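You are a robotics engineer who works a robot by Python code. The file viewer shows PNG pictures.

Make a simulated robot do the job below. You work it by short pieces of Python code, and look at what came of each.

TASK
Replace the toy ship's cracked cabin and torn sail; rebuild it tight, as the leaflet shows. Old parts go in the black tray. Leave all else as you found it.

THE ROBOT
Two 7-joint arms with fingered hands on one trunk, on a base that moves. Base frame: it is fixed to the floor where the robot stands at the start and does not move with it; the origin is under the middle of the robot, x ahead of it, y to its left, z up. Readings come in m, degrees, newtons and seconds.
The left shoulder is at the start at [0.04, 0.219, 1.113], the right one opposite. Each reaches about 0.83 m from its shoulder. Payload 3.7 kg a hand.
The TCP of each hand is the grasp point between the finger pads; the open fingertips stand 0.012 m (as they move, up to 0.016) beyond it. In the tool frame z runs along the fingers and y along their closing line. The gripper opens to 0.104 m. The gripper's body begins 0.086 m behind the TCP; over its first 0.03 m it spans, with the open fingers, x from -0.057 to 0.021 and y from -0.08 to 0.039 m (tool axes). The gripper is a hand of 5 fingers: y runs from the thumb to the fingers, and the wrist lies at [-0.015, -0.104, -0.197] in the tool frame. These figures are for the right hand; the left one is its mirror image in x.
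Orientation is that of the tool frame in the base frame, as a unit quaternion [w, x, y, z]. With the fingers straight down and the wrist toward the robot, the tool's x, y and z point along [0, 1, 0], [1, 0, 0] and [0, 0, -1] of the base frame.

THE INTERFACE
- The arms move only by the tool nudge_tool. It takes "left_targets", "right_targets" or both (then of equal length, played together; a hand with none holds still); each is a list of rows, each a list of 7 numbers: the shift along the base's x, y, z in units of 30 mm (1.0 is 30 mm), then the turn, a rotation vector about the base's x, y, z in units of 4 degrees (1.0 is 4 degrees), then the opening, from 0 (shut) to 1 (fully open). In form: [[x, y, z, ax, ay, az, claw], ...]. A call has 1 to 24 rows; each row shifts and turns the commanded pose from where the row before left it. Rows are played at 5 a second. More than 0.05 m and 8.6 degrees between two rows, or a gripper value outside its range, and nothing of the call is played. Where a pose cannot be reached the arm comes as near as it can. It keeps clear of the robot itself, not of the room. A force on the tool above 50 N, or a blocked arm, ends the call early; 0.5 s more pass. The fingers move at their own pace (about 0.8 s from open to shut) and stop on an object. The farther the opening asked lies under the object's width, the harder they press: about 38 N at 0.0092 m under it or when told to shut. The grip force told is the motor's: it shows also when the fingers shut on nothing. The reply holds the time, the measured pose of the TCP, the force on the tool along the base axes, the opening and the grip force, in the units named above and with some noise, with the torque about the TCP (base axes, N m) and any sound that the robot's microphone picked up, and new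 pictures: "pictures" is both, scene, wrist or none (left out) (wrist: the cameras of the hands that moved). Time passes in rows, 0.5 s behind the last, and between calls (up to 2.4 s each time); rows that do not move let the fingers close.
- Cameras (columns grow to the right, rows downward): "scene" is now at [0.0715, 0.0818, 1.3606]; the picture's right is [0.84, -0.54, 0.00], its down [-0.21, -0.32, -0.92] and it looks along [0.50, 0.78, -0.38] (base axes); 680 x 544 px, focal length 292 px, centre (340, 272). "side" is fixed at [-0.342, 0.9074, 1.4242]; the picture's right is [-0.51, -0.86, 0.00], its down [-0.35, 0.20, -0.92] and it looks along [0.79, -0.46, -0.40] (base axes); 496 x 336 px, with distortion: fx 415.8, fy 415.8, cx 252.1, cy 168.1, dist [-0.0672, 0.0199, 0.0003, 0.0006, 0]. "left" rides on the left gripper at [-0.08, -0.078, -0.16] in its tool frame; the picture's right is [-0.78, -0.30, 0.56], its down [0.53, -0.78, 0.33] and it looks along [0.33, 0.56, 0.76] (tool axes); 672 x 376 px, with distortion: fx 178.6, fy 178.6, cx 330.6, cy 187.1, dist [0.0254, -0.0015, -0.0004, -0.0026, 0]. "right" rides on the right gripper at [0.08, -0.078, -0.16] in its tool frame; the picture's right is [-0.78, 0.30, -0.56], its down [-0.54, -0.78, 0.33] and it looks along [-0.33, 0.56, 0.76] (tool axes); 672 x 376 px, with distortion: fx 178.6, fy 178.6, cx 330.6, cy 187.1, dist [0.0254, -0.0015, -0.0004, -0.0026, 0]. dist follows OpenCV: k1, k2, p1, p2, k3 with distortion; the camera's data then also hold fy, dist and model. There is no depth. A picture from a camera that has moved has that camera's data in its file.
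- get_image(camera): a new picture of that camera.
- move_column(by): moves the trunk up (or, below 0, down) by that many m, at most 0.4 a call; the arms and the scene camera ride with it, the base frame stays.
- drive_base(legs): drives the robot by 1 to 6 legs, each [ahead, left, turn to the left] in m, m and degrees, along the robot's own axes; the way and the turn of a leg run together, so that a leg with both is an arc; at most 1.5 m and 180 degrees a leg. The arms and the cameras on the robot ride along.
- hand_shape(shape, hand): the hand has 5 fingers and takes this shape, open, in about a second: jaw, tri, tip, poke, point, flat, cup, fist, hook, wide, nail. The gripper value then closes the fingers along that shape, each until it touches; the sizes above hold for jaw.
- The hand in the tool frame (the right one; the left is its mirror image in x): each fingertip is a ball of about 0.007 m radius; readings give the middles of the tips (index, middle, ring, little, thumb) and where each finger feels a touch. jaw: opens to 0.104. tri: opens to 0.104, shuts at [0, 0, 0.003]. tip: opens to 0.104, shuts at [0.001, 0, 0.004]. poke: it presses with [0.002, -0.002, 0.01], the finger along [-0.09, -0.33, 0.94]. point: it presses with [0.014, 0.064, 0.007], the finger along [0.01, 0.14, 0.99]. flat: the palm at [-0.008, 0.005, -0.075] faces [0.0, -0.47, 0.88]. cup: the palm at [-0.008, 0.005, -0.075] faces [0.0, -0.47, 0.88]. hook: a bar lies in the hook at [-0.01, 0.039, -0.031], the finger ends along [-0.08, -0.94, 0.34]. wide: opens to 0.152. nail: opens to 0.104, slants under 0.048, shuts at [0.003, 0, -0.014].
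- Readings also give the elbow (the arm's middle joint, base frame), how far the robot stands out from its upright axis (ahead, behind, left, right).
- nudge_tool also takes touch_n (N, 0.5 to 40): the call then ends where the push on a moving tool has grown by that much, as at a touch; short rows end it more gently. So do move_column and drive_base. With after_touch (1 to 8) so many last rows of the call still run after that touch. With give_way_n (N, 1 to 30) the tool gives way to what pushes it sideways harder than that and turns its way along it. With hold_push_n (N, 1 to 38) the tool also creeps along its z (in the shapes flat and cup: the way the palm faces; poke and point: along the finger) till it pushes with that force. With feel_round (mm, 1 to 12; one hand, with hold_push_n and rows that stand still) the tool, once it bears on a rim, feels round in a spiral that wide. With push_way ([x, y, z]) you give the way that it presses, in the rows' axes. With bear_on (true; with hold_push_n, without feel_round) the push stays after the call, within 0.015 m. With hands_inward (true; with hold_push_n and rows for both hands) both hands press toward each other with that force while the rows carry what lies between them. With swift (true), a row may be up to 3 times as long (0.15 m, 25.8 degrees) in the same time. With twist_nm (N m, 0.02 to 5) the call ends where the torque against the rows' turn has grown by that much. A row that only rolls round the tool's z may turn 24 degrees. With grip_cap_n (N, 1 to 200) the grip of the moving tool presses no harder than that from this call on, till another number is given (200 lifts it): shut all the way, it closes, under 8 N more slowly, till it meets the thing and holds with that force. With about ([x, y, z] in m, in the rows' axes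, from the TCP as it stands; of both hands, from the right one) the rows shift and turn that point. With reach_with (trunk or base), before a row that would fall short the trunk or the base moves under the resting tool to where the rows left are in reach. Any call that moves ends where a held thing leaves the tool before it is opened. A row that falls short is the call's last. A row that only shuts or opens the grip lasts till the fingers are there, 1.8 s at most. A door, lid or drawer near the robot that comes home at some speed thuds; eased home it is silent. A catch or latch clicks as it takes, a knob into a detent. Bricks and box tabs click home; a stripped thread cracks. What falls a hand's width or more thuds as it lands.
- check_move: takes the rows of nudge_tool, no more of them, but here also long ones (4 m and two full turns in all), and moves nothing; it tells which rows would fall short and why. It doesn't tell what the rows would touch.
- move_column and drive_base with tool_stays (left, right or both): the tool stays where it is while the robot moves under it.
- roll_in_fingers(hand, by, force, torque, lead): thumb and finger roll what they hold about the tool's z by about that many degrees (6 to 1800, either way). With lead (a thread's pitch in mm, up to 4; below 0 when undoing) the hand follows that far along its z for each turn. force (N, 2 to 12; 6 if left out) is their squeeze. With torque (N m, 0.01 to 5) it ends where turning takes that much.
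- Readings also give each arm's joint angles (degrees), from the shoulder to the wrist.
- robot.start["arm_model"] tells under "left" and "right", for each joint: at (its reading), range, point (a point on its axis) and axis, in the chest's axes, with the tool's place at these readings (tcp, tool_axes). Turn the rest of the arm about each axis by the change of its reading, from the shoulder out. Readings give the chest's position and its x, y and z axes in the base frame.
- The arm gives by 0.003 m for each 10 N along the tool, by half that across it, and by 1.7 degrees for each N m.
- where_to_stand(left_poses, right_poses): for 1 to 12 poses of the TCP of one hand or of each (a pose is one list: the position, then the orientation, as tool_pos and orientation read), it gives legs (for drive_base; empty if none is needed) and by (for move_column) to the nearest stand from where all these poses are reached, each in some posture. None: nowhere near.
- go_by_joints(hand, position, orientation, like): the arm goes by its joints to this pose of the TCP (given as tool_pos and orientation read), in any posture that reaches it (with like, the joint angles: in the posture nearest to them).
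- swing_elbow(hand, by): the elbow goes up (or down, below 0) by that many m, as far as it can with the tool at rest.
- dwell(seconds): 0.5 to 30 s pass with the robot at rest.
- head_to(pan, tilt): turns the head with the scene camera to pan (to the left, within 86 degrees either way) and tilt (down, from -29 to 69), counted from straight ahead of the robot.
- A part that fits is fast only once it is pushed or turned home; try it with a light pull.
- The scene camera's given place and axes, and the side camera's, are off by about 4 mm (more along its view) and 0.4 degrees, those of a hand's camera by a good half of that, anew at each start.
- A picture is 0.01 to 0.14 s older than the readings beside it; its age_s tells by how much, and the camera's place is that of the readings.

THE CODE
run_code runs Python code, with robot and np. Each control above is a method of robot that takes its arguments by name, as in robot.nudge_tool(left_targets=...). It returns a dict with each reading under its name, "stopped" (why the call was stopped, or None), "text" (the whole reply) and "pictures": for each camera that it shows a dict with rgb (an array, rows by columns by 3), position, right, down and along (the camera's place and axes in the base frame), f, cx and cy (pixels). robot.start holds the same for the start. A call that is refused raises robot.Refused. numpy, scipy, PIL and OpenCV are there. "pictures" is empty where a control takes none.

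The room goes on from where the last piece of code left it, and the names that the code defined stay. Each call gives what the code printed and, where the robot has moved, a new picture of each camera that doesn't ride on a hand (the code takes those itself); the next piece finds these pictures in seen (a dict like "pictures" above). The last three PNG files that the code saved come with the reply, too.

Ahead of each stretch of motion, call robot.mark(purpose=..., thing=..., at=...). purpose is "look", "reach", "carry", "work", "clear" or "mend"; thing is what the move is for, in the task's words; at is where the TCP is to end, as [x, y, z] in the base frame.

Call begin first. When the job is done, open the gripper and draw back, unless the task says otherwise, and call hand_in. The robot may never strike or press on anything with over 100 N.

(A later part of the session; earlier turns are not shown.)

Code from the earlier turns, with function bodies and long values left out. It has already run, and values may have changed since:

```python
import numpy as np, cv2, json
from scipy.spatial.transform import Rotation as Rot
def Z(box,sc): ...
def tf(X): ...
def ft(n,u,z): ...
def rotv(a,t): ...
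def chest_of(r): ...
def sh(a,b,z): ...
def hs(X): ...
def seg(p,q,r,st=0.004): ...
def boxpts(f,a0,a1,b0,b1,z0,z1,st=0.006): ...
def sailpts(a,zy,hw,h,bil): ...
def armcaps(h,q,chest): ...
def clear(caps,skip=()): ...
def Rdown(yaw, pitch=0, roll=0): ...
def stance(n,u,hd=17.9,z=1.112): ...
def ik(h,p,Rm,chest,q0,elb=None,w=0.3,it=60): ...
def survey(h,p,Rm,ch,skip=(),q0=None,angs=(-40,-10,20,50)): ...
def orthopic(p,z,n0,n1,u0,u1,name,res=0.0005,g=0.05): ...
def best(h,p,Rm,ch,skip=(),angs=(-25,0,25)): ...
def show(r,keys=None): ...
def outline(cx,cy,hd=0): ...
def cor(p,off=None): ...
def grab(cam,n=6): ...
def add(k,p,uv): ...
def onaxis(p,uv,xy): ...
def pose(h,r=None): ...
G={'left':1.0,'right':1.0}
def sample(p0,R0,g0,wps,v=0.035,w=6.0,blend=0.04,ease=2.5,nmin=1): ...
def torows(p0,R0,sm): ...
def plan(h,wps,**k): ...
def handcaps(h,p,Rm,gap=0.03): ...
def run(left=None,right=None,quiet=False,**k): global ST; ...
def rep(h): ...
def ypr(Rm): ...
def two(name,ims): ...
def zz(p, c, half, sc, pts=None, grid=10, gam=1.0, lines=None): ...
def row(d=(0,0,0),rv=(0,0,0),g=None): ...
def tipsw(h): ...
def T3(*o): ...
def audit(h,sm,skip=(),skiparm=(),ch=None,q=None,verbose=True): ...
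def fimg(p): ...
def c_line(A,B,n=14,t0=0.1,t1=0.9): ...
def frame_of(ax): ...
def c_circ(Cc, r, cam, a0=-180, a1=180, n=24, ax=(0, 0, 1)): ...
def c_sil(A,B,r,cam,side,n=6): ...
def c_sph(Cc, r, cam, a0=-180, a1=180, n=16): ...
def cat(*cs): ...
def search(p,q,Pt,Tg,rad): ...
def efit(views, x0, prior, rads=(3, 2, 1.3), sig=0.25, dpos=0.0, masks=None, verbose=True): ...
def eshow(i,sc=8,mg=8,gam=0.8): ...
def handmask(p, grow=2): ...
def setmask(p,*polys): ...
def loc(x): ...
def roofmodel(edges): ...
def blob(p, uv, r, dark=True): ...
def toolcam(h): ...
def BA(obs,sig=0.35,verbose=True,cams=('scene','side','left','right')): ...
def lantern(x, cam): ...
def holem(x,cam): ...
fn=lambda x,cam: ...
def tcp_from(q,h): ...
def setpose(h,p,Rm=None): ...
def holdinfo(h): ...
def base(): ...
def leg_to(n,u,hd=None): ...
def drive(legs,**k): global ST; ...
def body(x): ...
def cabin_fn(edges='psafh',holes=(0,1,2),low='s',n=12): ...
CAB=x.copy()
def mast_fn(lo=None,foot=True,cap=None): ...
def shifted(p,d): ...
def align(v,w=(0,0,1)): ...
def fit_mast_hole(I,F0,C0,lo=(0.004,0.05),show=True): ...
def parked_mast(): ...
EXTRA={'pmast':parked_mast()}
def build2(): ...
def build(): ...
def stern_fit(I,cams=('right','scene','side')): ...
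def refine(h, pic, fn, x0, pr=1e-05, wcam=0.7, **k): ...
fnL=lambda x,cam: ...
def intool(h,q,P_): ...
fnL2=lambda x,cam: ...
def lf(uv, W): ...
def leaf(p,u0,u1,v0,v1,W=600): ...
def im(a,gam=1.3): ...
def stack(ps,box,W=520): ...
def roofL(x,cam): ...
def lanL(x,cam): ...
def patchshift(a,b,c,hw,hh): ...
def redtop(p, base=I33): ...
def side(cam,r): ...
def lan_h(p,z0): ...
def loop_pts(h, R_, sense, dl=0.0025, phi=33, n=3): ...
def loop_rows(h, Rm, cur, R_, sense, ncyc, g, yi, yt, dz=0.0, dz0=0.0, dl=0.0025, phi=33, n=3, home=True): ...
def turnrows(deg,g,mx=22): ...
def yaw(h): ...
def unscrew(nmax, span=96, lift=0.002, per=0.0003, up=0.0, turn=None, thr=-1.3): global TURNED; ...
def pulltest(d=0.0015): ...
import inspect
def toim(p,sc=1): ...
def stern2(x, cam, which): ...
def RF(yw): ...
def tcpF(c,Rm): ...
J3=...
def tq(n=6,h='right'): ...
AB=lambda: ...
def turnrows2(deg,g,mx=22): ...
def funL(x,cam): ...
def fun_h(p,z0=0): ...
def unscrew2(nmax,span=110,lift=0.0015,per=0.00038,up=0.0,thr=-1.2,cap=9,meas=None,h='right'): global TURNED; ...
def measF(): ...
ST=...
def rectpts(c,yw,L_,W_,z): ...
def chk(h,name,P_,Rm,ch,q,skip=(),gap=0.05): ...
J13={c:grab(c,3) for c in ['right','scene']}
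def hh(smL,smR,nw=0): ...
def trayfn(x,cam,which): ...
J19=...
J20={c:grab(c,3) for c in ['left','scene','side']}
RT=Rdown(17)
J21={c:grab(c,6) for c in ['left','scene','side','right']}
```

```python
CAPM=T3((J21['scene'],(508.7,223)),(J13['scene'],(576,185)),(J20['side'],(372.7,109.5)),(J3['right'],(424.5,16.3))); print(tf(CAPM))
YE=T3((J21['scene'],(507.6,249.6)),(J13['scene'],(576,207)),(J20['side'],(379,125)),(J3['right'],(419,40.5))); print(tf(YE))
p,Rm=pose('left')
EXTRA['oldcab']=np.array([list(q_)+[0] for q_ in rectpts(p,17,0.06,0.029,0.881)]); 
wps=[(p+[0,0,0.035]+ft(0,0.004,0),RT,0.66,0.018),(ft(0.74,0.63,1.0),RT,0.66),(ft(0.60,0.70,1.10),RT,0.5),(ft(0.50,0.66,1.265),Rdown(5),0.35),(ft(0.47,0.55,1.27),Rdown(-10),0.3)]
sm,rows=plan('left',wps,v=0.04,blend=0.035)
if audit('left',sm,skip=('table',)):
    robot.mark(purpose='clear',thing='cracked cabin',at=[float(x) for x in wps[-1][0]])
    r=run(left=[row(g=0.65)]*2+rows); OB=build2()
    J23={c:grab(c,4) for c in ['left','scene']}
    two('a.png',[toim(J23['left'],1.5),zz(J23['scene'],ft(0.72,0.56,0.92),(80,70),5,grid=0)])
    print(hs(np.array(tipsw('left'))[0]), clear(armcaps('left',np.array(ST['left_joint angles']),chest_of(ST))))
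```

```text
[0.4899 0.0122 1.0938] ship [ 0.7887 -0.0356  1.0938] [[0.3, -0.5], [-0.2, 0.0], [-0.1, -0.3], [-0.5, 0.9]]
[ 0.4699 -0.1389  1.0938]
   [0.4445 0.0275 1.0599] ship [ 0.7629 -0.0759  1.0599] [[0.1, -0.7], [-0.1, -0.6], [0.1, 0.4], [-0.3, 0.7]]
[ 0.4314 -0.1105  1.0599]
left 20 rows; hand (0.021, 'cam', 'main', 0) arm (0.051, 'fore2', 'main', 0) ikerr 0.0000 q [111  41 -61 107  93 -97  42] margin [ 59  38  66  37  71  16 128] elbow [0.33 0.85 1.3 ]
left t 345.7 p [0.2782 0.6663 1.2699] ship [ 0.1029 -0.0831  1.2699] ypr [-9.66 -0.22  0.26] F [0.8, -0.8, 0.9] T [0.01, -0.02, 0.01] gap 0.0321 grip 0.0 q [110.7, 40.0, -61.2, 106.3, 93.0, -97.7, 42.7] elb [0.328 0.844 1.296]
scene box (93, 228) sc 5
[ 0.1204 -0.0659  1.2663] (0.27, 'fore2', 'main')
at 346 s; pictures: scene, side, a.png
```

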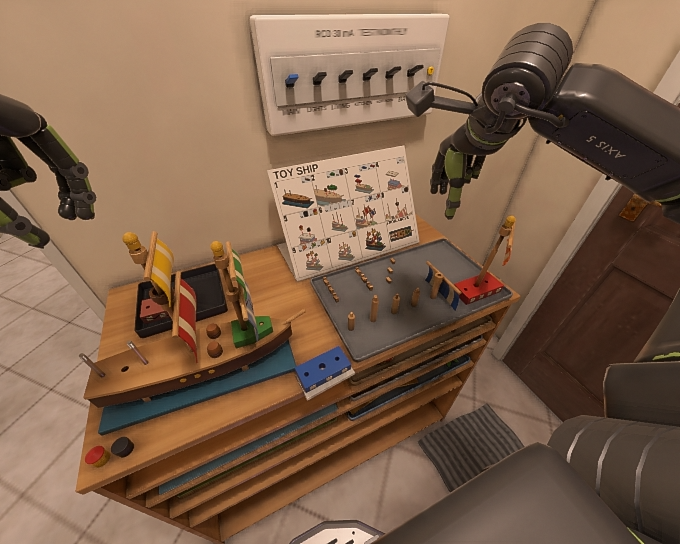

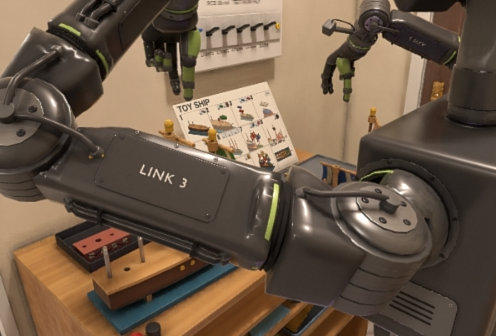

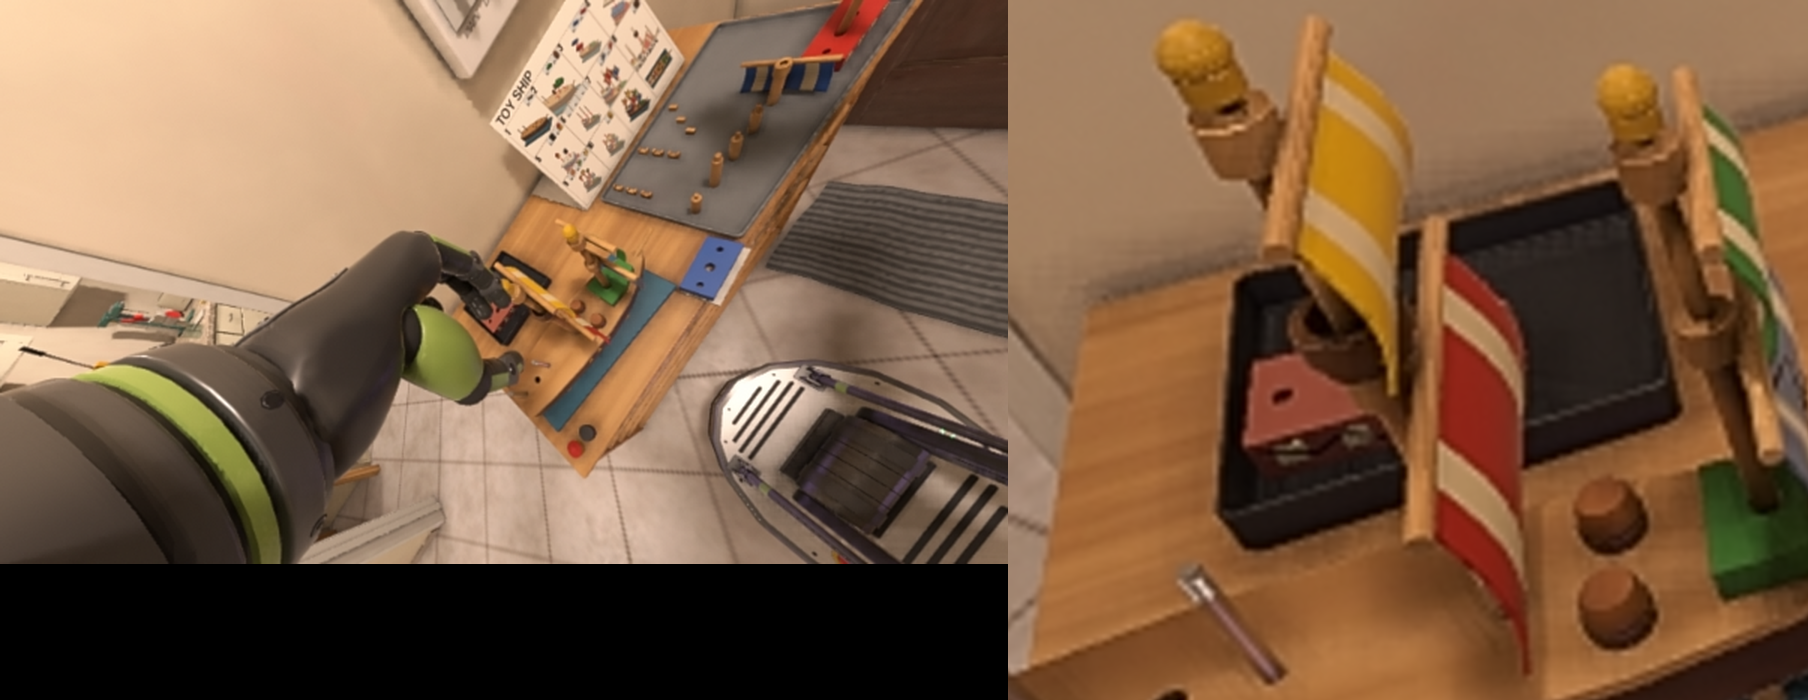

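```python
robot.mark(purpose='reach',thing='rear mast (standing in the new cabin)',at=[float(x) for x in CAPM])
r=drive([leg_to(0.01,0.05)]); rep('left'); rep('right')
J24={c:grab(c,5) for c in ['left','scene','right','side']}
two('a.png',[toim(J24['left'],1.4),toim(J24['right'],1.4)])
two('b.png',[zz(J24['scene'],ft(0.48,-0.145,1.0),(60,70),6,grid=10,pts=[CAPM,YE]),zz(J24['left'],ft(0.48,-0.145,1.0),(70,70),6,grid=10,pts=[CAPM,YE])])
```

```text
base [ 0.0127  0.0526 17.1   ] t 348.9 stopped None stands [0.505, 0.317, 0.482, 0.589] {}
left t 348.9 p [0.362  0.2843 1.2695] ship [ 0.4938 -0.094   1.2695] ypr [-10.07  -0.22   0.26] F [-0.3, 0.3, -0.6] T [0.03, 0.01, -0.01] gap 0.0321 grip 0.0 q [110.7, 40.0, -61.2, 106.3, 93.0, -97.7, 42.8] elb [0.292 0.458 1.297]
right t 348.9 p [ 0.5318 -0.1913  1.1695] ship [ 0.9963 -0.044   1.1695] ypr [-10.3   -0.07   0.09] F [0.3, 1.0, 1.1] T [0.0, 0.0, -0.01] gap 0.0709 grip 0.0 q [120.8, 75.0, -91.7, 113.0, -105.3, 96.0, -119.8] elb [ 0.133 -0.469  1.252]
scene box (273, 219) sc 6
left box (383, 52) sc 6
at 349 s; pictures: scene, side, a.png, b.png
```

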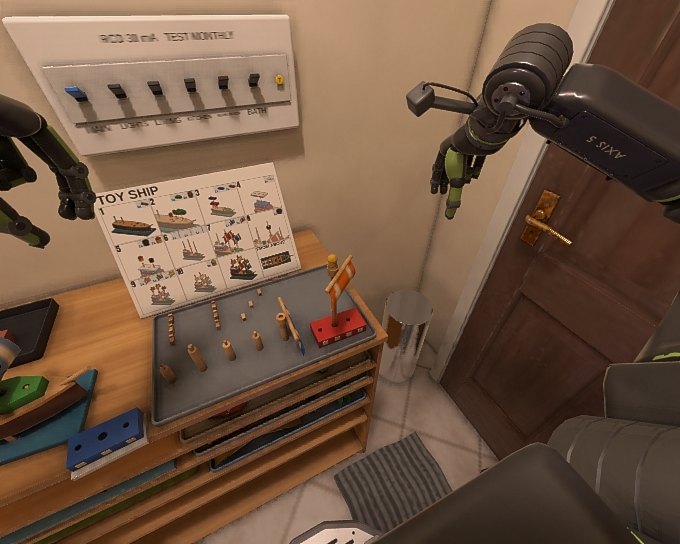

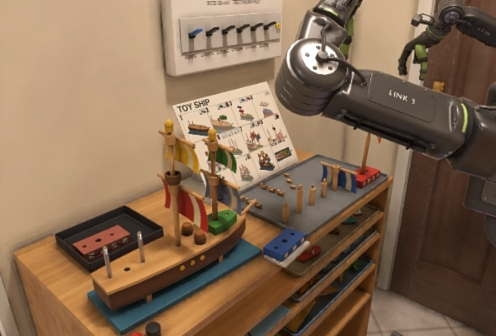

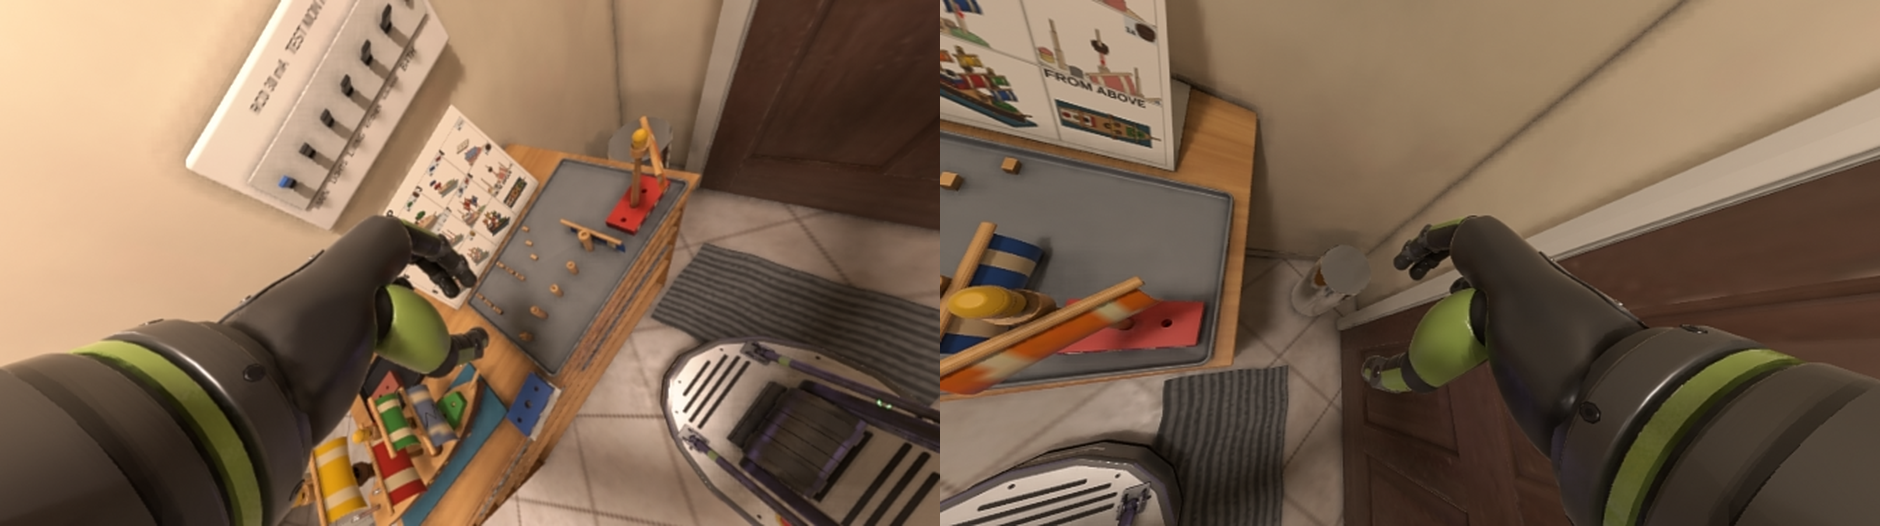

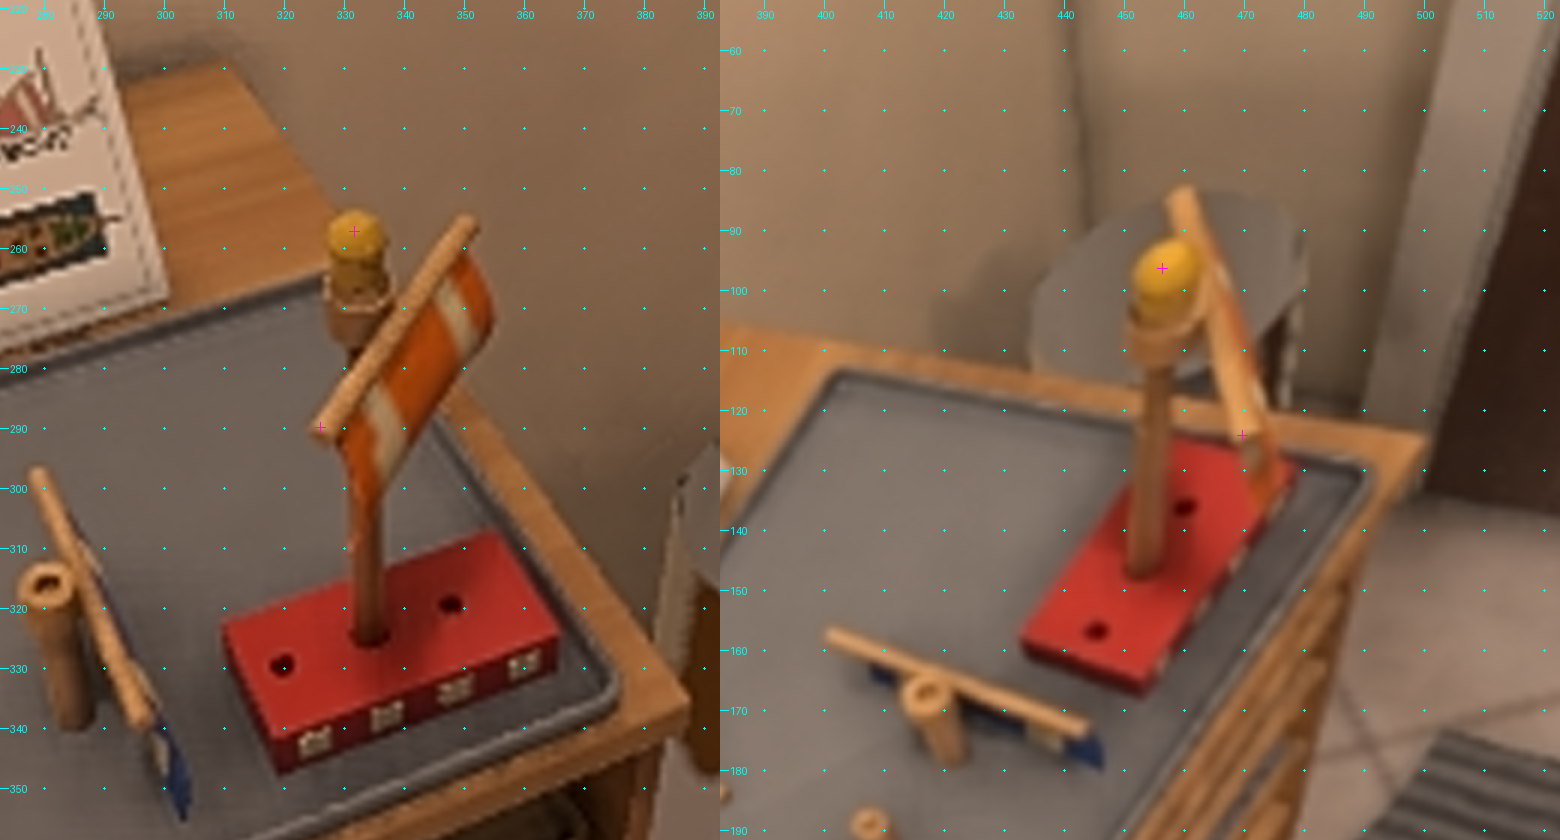

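```python
two('a.png',[zz(J24['right'],(100,215),(100,60),8,grid=10,pts=[CAPM,YE])])
```

```text
right box (0, 155) sc 8
at 349 s; pictures: a.png
```

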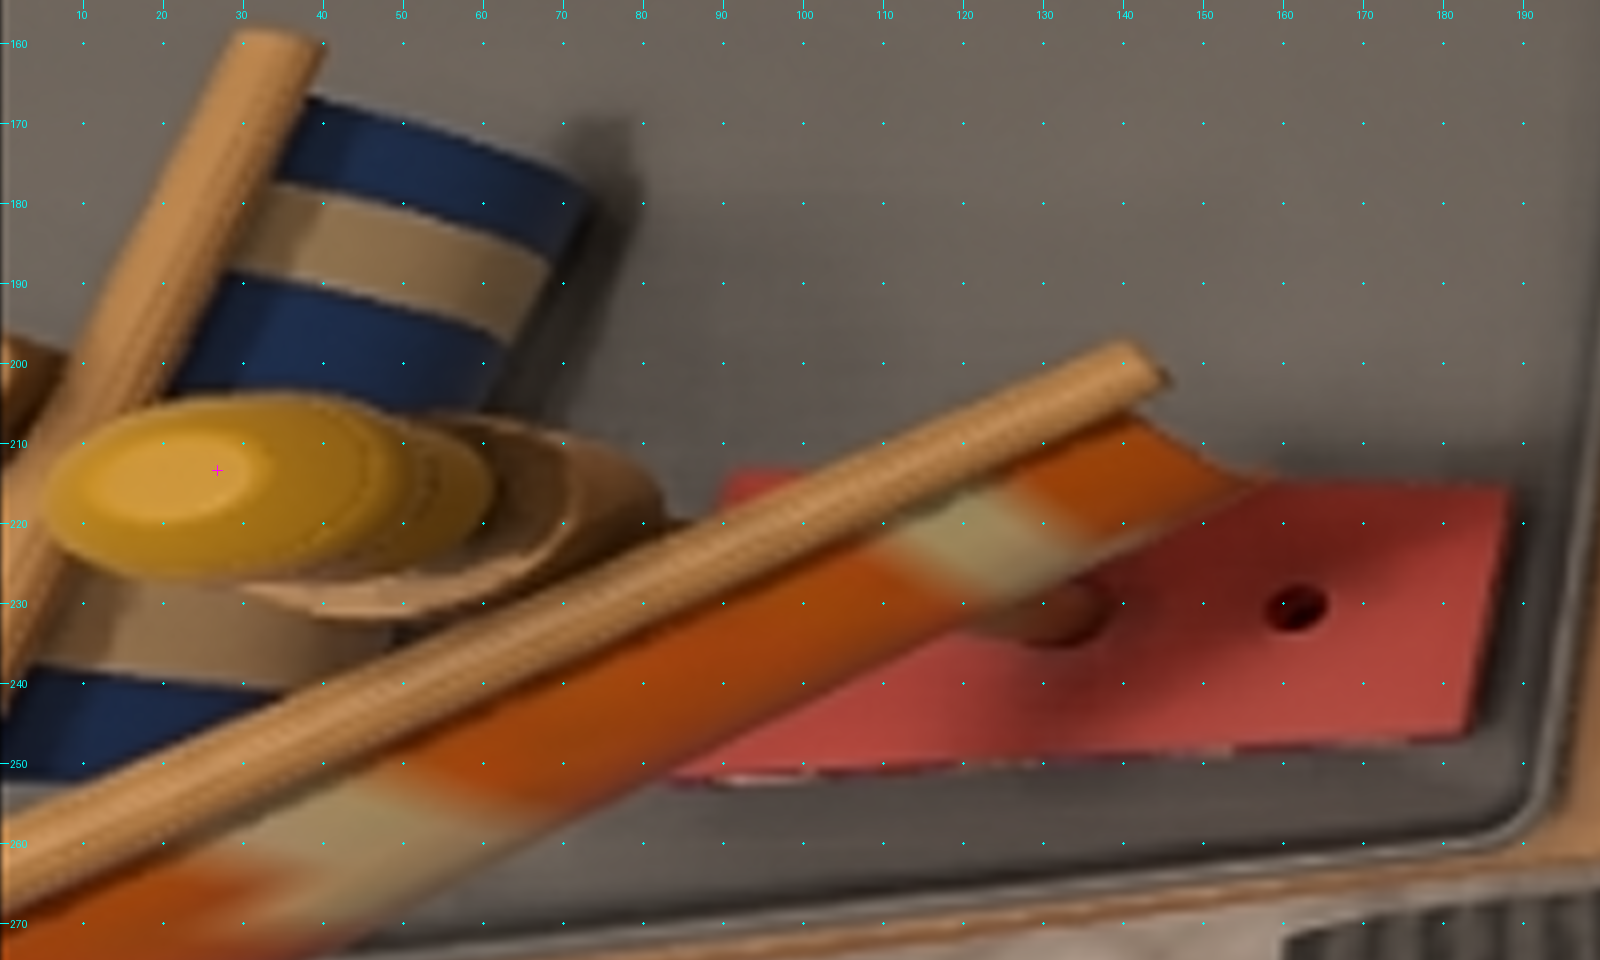

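```python
CAPM=T3((J24['scene'],(331.9,257.9)),(J24['left'],(456.9,96.2)),(J24['right'],(28.5,215.4))); print(tf(CAPM))
YE1=T3((J24['scene'],(325.8,290.5)),(J24['left'],(470.3,124.3)));
YE2=T3((J24['scene'],(350.8,255.5)),(J24['left'],(459.3,84)),(J24['right'],(143,199.8)));
d=YE2-YE1; hd=np.degrees(np.arctan2(d[1],d[0]))-90; print('sail heading',hd,'len',np.linalg.norm(d))
pri=[.004,.004,.002,0.05,1e-4,1e-4]+[1e-5]*7
x,sd=efit([(J24['scene'],cabin_fn('saf',(0,2),'s')),(J24['left'],cabin_fn('psa',(0,2),'a')),(J24['right'],cabin_fn('sf',(2,),''))],CAB,pri,rads=(3,2,1.3),dpos=0.001)
print(CAB[:4],x[:4],tf(x[:3]),np.degrees(x[3]),sd[:4]); CAB2=x.copy()
ax=CAPM-(CAB2[:3]-[0,0,0.012]); ax/=np.linalg.norm(ax); print('lean',np.degrees(np.arccos(ax[2])),ax)
two('a.png',[eshow(0),eshow(1)])
```

```text
[0.4891 0.0116 1.093 ] ship [ 0.7892 -0.0365  1.093 ] [[0.3, -0.2], [0.1, 0.3], [-0.4, -0.5]]
[ 0.469  -0.1393  1.093 ]
   [0.443  0.0278 1.0604] ship [ 0.7623 -0.0773  1.0604] [[0.1, -0.2], [-0.0, 0.2]]
   [ 0.5255 -0.0282  1.0658] ship [ 0.8365 -0.0108  1.0658] [[0.2, -0.3], [-0.0, 0.4], [-0.1, -0.1]]
sail heading -124.17094390139115 len 0.0998545414349766
fit: ['scene 69/72 med 0.15', 'left 69/74 med 0.14', 'right 31/38 med 0.20']
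[  0.507    0.0084   0.8803 -72.1913] [  0.5077   0.0086   0.8824 -72.2843] [ 0.4858 -0.1479  0.8824] -4141.585330781087 [0.0007 0.0006 0.0009 0.0466]
lean 4.838133404001193 [-0.0833  0.0133  0.9964]
at 349 s; pictures: a.png
```

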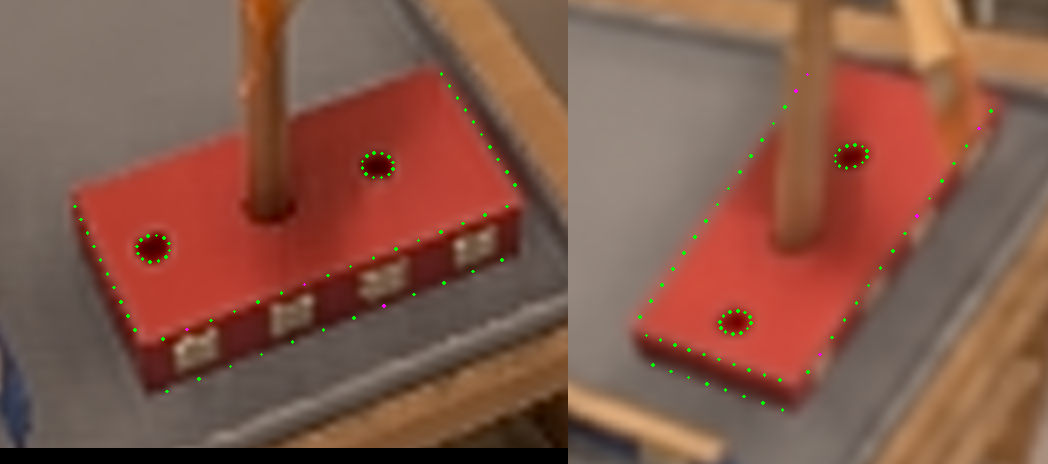

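```python
def rot_to(a,b):
    a=np.array(a,float)/np.linalg.norm(a); b=np.array(b,float)/np.linalg.norm(b); v=np.cross(a,b); s_=np.linalg.norm(v)
    return np.eye(3) if s_<1e-9 else Rot.from_rotvec(v/s_*np.arctan2(s_,a@b)).as_matrix()
AXM=ax.copy(); RgM=rot_to([0,0,1],AXM)@Rdown(-35)
PgM=CAPM-0.010*AXM-RgM@np.array([0.0005,0.0012,0.0038])
sm,rows=plan('left',[(PgM+AXM*0.10+ft(0,0.05,0),RgM,0.28),(PgM+AXM*0.06,RgM,0.28),(PgM+AXM*0.03,RgM,0.28,0.015)],v=0.035,blend=0.03)
pR,RRc=pose('right')
print(hh(sm,[(pR,RRc,0.68)]))
if audit('left',sm) and hh(sm,[(pR,RRc,0.68)])>0.02:
    robot.mark(purpose='reach',thing='rear mast (standing in the new cabin)',at=[float(x) for x in PgM])
    r=run(left=rows)
    J25={c:grab(c,4) for c in ['left','scene','right']}
    pts=[CAPM]+list(tipsw('left')[[0,1,4]])
    two('a.png',[zz(J25['left'],CAPM,(50,50),6,pts=pts),zz(J25['scene'],CAPM,(35,40),7,pts=pts),zz(J25['right'],(60,200),(60,60),5,pts=pts)])
```

```text
0.088
left 14 rows; hand (0.007, 'middle', 'pmast', 13) arm (0.152, 'upper', 'green', 5) ikerr 0.0000 q [ 96   0 -77  86  70 -70  36] margin [ 60  23  70  37  71  18 129] elbow [0.37 0.25 1.24]
left t 352.0 p [0.4861 0.0137 1.1157] ship [ 0.7864 -0.0389  1.1157] ypr [-35.01   4.45  -2.34] F [-0.4, -0.3, 0.4] T [-0.01, 0.01, 0.01] gap 0.0291 grip 0.0 q [95.8, 0.4, -77.0, 86.7, 69.3, -70.4, 36.4] elb [0.367 0.249 1.236]
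left box (292, 172) sc 6
scene box (296, 218) sc 7
right box (0, 140) sc 5
at 352 s; pictures: scene, side, a.png
```

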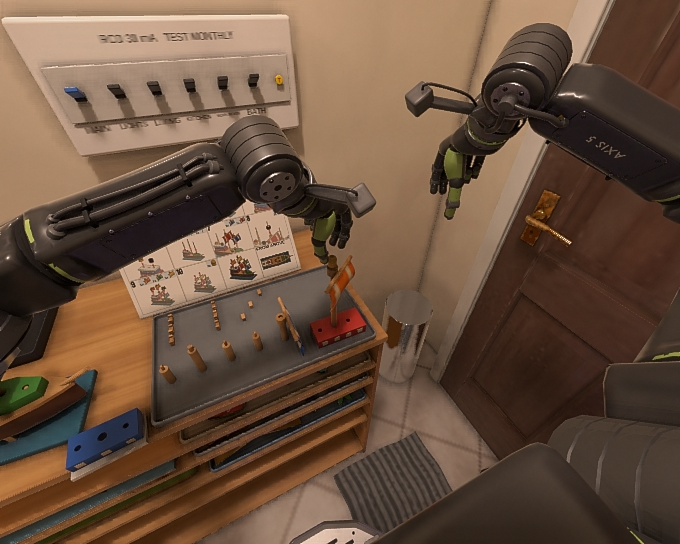

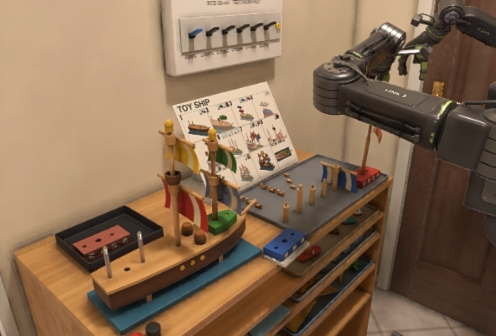

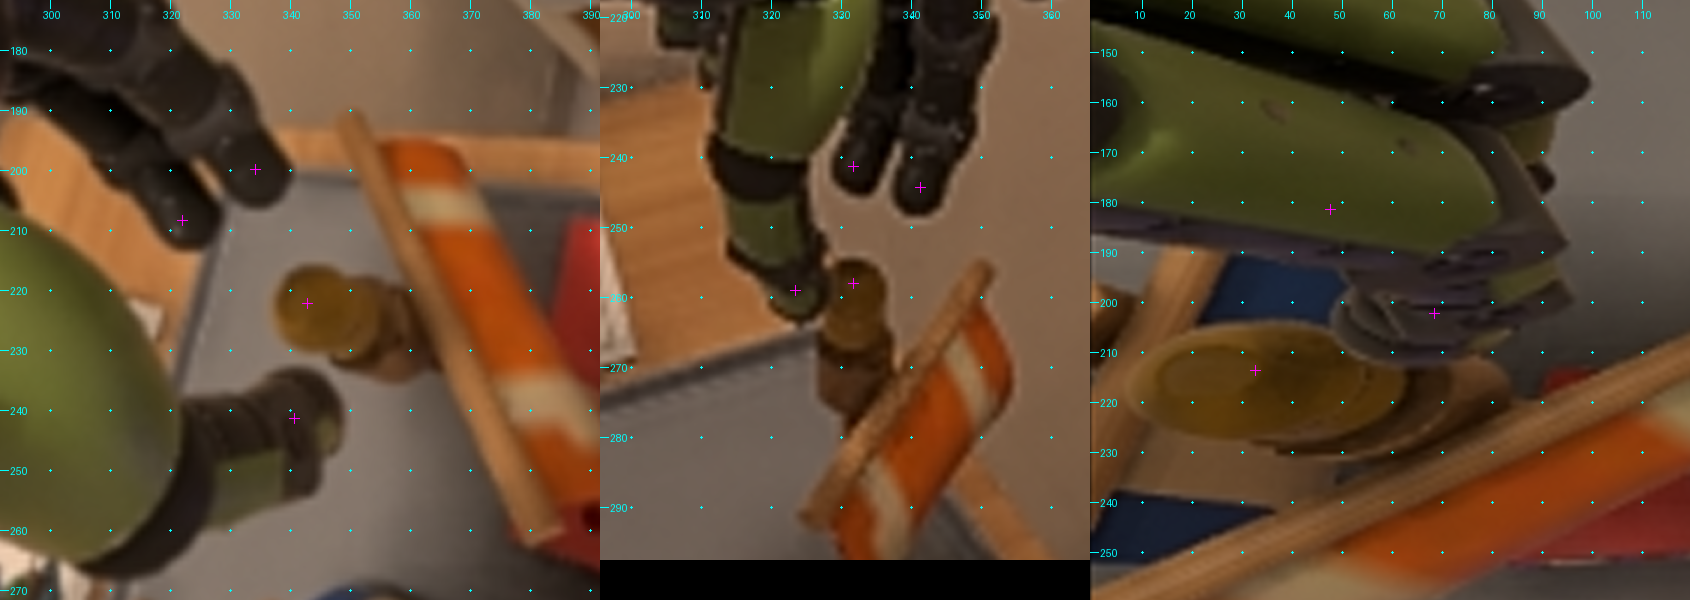

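```python
def capfit(views,c0,r=0.0082,dpos=0.0):
    x,sd=efit([(p,(lambda a0,a1:(lambda x,cam: c_sph(x[:3],x[3],cam,a0,a1,16)))(a0,a1)) for p,a0,a1 in views],list(c0)+[r],[.002,.002,.0015,.0004],rads=(3,2,1.3),dpos=dpos); return x,sd
x,sd=capfit([(J25['left'],-110,110),(J25['scene'],-100,100)],CAPM); print(x,sd,x[:3]-CAPM)
two('a.png',[eshow(0,sc=16),eshow(1,sc=16)])
CAPM2=x[:3]
PgM=CAPM2-0.010*AXM-RgM@np.array([0.0005,0.0012,0.0038])
print(PgM,pose('left')[0],RgM.T@(PgM-pose('left')[0]))
```

```text
fit: ['left 16/16 med 0.14', 'scene 12/16 med 0.11']
[0.4879 0.0117 1.0912 0.0084] [0.0005 0.0001 0.0006 0.0001] [-0.0012  0.0001 -0.0018]
[0.4872 0.0119 1.085 ] [0.4861 0.0137 1.1157] [-0.002  -0.0004  0.0308]
at 352 s; pictures: a.png
```

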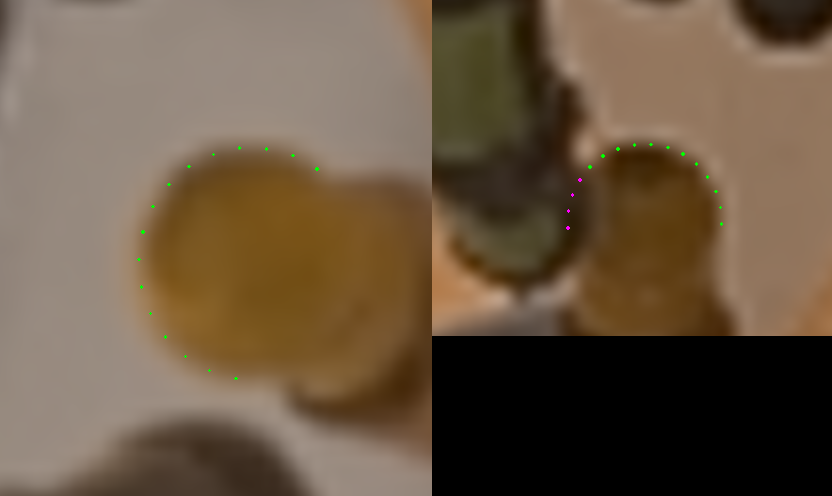

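```python
sm,rows=plan('left',[(PgM+AXM*0.015,RgM,0.27),(PgM,RgM,0.25,0.007)],v=0.01,ease=1.5,blend=0.004)
r=run(left=rows+[row(g=0),row(g=0)],grip_cap_n=9); holdinfo('left')
J26={c:grab(c,3) for c in ['left','scene','right']}
pts=[CAPM2]+list(tipsw('left')[[0,1,4]])
two('a.png',[zz(J26['left'],CAPM2,(45,45),7,pts=pts,grid=0),zz(J26['scene'],CAPM2,(35,40),8,pts=pts,grid=0),zz(J26['right'],(60,210),(60,50),5,grid=0)])
```

```text
left t 355.2 p [0.4867 0.013  1.0852] ship [ 0.7872 -0.0385  1.0852] ypr [-34.99   4.44  -1.82] F [-0.3, -0.6, 0.3] T [0.0, 0.02, 0.02] gap 0.0073 grip 6.0 q [92.5, 0.8, -79.0, 87.9, 66.1, -68.1, 37.6] elb [0.371 0.254 1.215]
  tips [[-0.0086, 0.0103, 0.0048], [0.0092, 0.0107, 0.004], [0.0002, -0.0128, 0.0035]] touch [[-0.0045, 0.0055, 0.0033], [0.0055, 0.0074, 0.0042], None, None, [0.0006, -0.0073, 0.0038]] meanF [0.16, -0.4, -0.01]
left box (282, 173) sc 7
scene box (296, 219) sc 8
right box (0, 160) sc 5
at 355 s; pictures: scene, side, a.png
```

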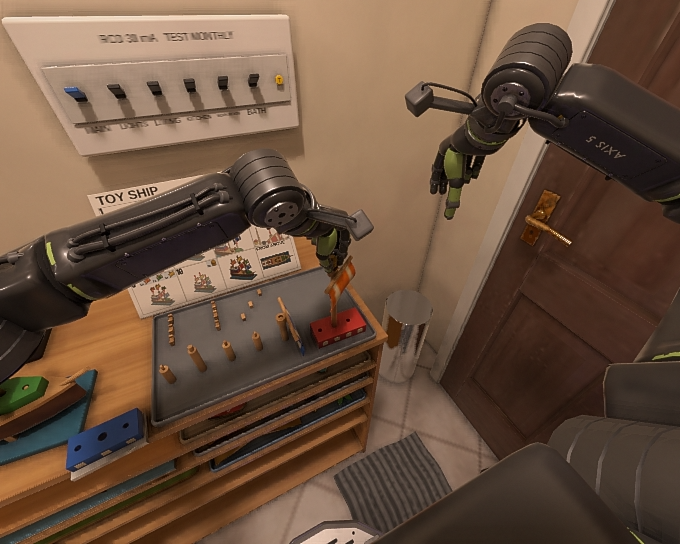

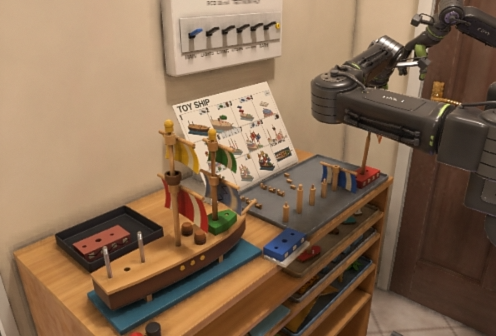

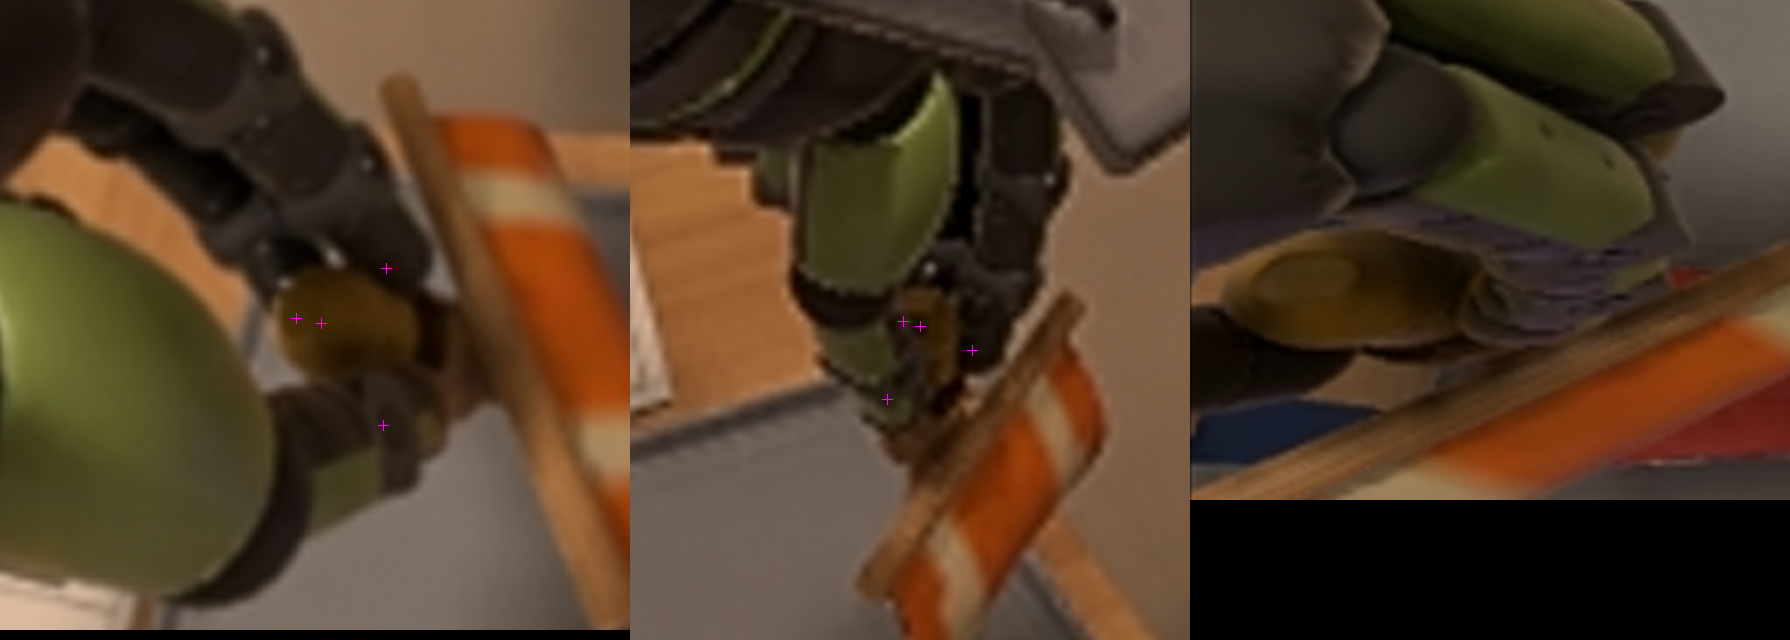

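```python
p,Rm=pose('left'); piv=CAB2[:3]-[0,0,0.012]; dR=rot_to(AXM,[0,0,1])
p1=piv+dR@(p-piv); R1=dR@Rm; print(ypr(R1),p1-p)
sm,rows=plan('left',[(p1+[0,0,0.004],R1,0,0.008),(p1+[0,0,0.045],R1,0,0.01)],v=0.01,ease=1.5,blend=0.004)
robot.mark(purpose='carry',thing='rear mast',at=[float(x) for x in sh(0,0,1.12)])
r=run(left=rows); holdinfo('left')
J27={c:grab(c,3) for c in ['left','scene','right','side']}
two('a.png',[zz(J27['left'],pose('left')[0]-[0,0,.05],(70,60),5,grid=0),zz(J27['scene'],CAPM2-[0,0,0.06],(45,60),7,grid=0),zz(J27['side'],CAPM2-[0,0,0.12],(35,50),7,grid=0)])
```

```text
[-34.91   0.09   0.29] [ 0.018  -0.0029  0.001 ]
left t 357.1 p [0.5058 0.0093 1.1321] ship [ 0.7954 -0.0208  1.1321] ypr [-35.13   0.1    0.31] F [1.1, 0.6, -0.5] T [-0.02, -0.02, -0.01] gap 0.008 grip 5.4 q [104.4, -3.2, -83.7, 73.7, 85.5, -65.7, 28.9] elb [0.358 0.229 1.282]
  tips [[-0.0086, 0.0103, 0.0048], [0.0092, 0.0107, 0.004], [0.0003, -0.0122, 0.0032]] touch [[-0.0058, 0.0055, 0.0041], [0.0052, 0.0065, 0.0043], None, None, [-0.0006, -0.0067, 0.003]] meanF None
left box (283, 167) sc 5
scene box (287, 223) sc 7
side box (333, 98) sc 7
at 358 s; pictures: scene, side, a.png
```

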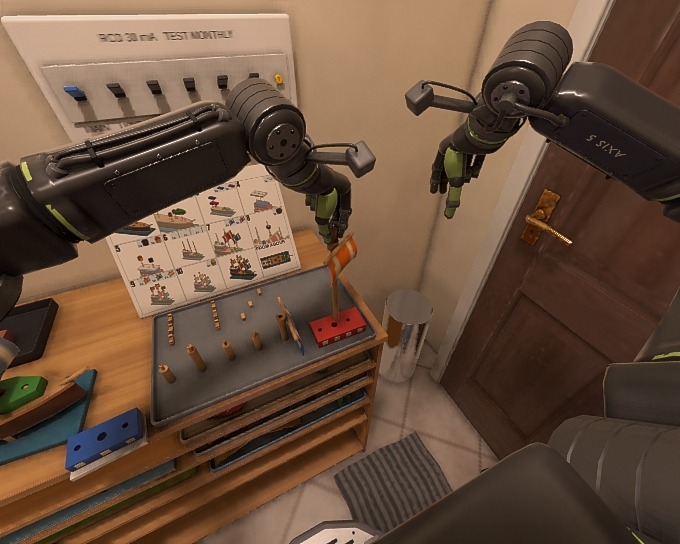

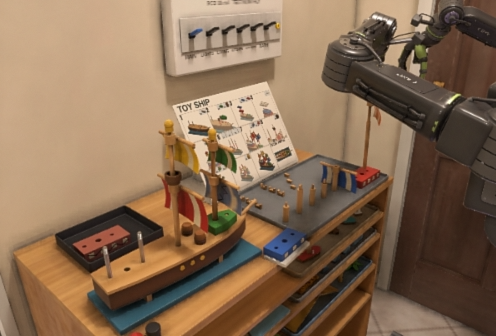

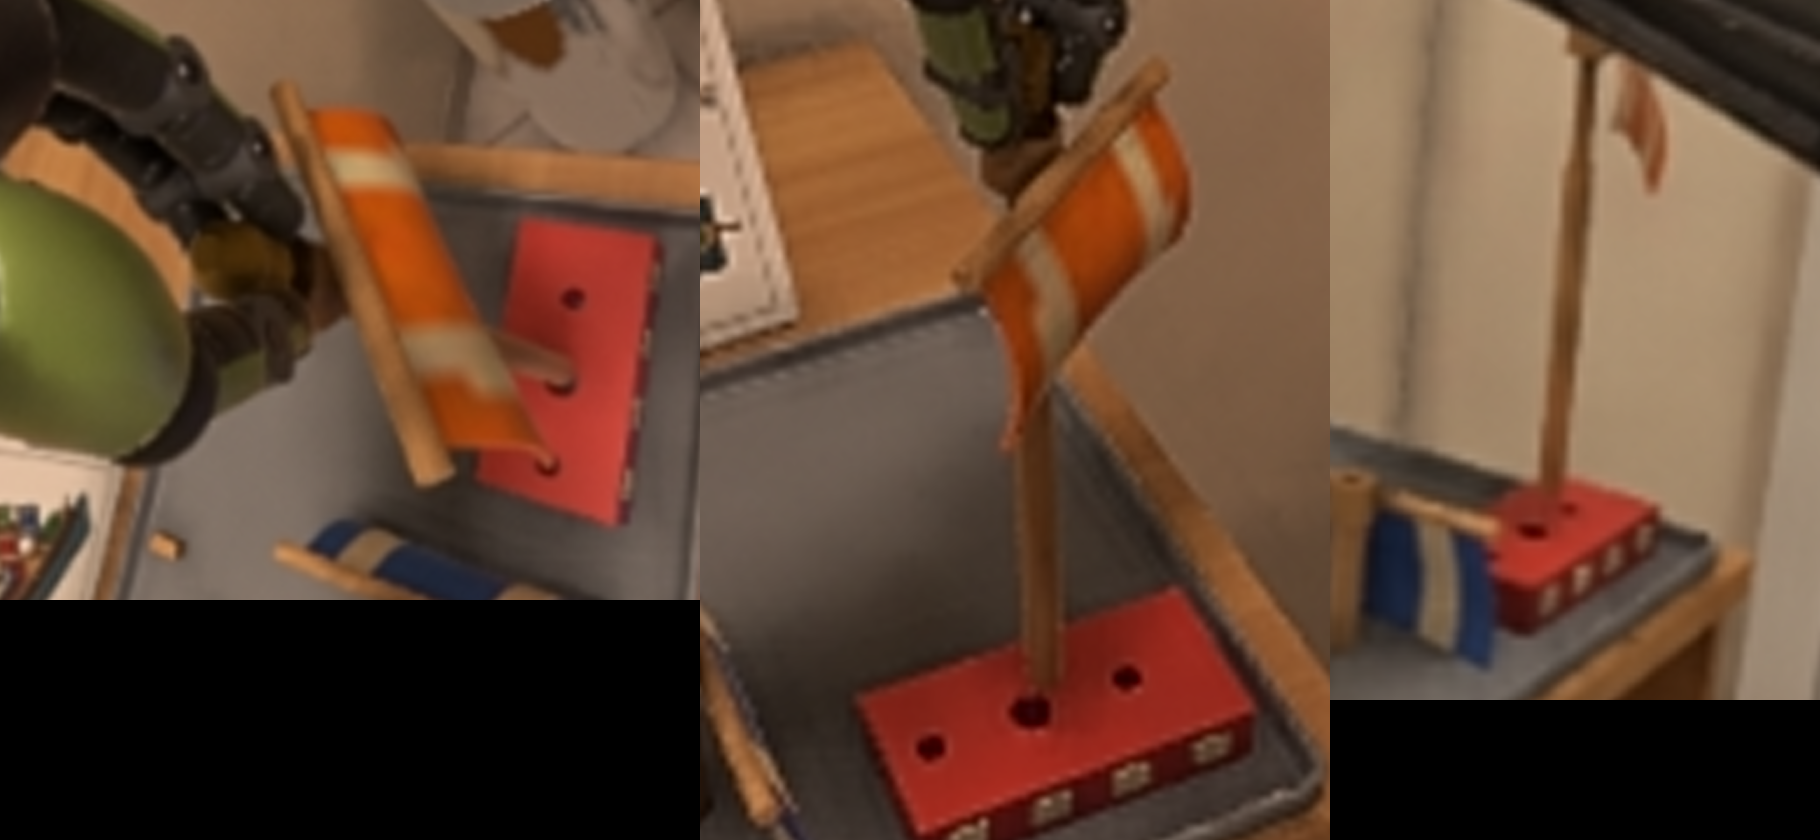

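```python
MASTREF=(J27,pose('left'))
EXTRA.pop('pmast'); OB=build2()
pri=[.004,.004,.002,2,1e-4,1e-4]+[1e-5]*7
x,sd=efit([(J27['scene'],cabin_fn('saf',(0,2),'s')),(J27['left'],cabin_fn('saf',(2,),'')),(J24['right'],cabin_fn('sf',(2,),''))],CAB2,pri,rads=(3,2,1.3),dpos=0.001); print(x[:4],sd[:4]); CAB2=x.copy()
RC2=Rdown(CAB2[3]+90); dirb=np.array([np.cos(np.radians(CAB2[3])),np.sin(np.radians(CAB2[3])),0])
PGc=CAB2[:3]*[1,1,0]+dirb*0.003+[0,0,0.8812-0.002]
p,Rm=pose('left'); RLm=Rdown(-20)
smL,rowsL=plan('left',[(p+[0,0,0.075],Rm,0,0.025),(ft(0.43,0.02,1.225),Rdown(-30),0),(ft(0.385,0.22,1.24),RLm,0)],v=0.03,blend=0.03)
smR,rowsR=plan('right',[(PGc+ft(-0.01,-0.04,0.14),RC2,0.70),(PGc+[0,0,0.08],RC2,0.70),(PGc+[0,0,0.03],RC2,0.70,0.018)],v=0.035,blend=0.03)
a1=audit('left',smL); a2=audit('right',smR,skip=('table',)); nw=6; print(len(smL),len(smR),hh(smL,[smR[0]]*nw+smR))
if a1 and a2 and hh(smL,[smR[0]]*nw+smR)>0.04:
    robot.mark(purpose='reach',thing='new cabin',at=[float(x) for x in PGc])
    r=run(left=rowsL,right=[row(g=G['right'])]*nw+rowsR); holdinfo('left')
    J28={c:grab(c,4) for c in ['left','scene','right','side']}
    two('a.png',[zz(J28['right'],CAB2[:3],(90,70),5,grid=0),zz(J28['left'],pose('left')[0]-[0,0,.05],(70,60),5,grid=0)])
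```

```text
fit: ['scene 71/72 med 0.11', 'left 47/48 med 0.09', 'right 35/38 med 0.21']
[  0.5081   0.0086   0.8827 -73.0954] [0.0006 0.0006 0.0008 0.1131]
left 19 rows; hand (0.215, 'thumb', 'newsail', 0) arm (0.184, 'upper', 'main', 12) ikerr 0.0000 q [115  59 -68 118 106 -88  29] margin [ 55  19  64  26  58  27 136] elbow [0.22 0.53 1.28]
right 14 rows; hand (0.077, 'index', 'newsail', 13) arm (0.173, 'fore2', 'newsail', 13) ikerr 0.0000 q [  89   53 -107  119 -138   65  -98] margin [50 73 40 20 26 19 53] elbow [ 0.25 -0.42  1.19]
19 14 0.045
left t 362.7 p [0.2991 0.3269 1.2399] ship [ 0.4373 -0.1447  1.2399] ypr [-20.04  -0.35  -0.1 ] F [0.1, 0.1, -0.2] T [0.02, -0.04, 0.0] gap 0.0075 grip 5.7 q [122.6, 59.0, -77.2, 117.8, 108.0, -83.9, 28.9] elb [0.207 0.53  1.301]
right t 362.7 p [0.5083 0.0055 0.9088] ship [ 0.7997 -0.0193  0.9088] ypr [16.83  0.09 -0.07] F [0.2, -0.4, 0.0] T [0.0, -0.03, 0.01] gap 0.0725 grip 0.1 q [87.3, 54.3, -105.8, 119.4, -138.5, 64.2, -99.4] elb [ 0.243 -0.414  1.186]
  tips [[-0.0086, 0.0103, 0.0048], [0.0091, 0.0099, 0.0038], [-0.0001, -0.0129, 0.0041]] touch [[-0.0047, 0.0059, 0.0035], [0.005, 0.0074, 0.0039], None, None, [-0.0002, -0.0072, 0.0025]] meanF None
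right box (221, 152) sc 5
left box (283, 168) sc 5
at 363 s; pictures: scene, side, a.png
```

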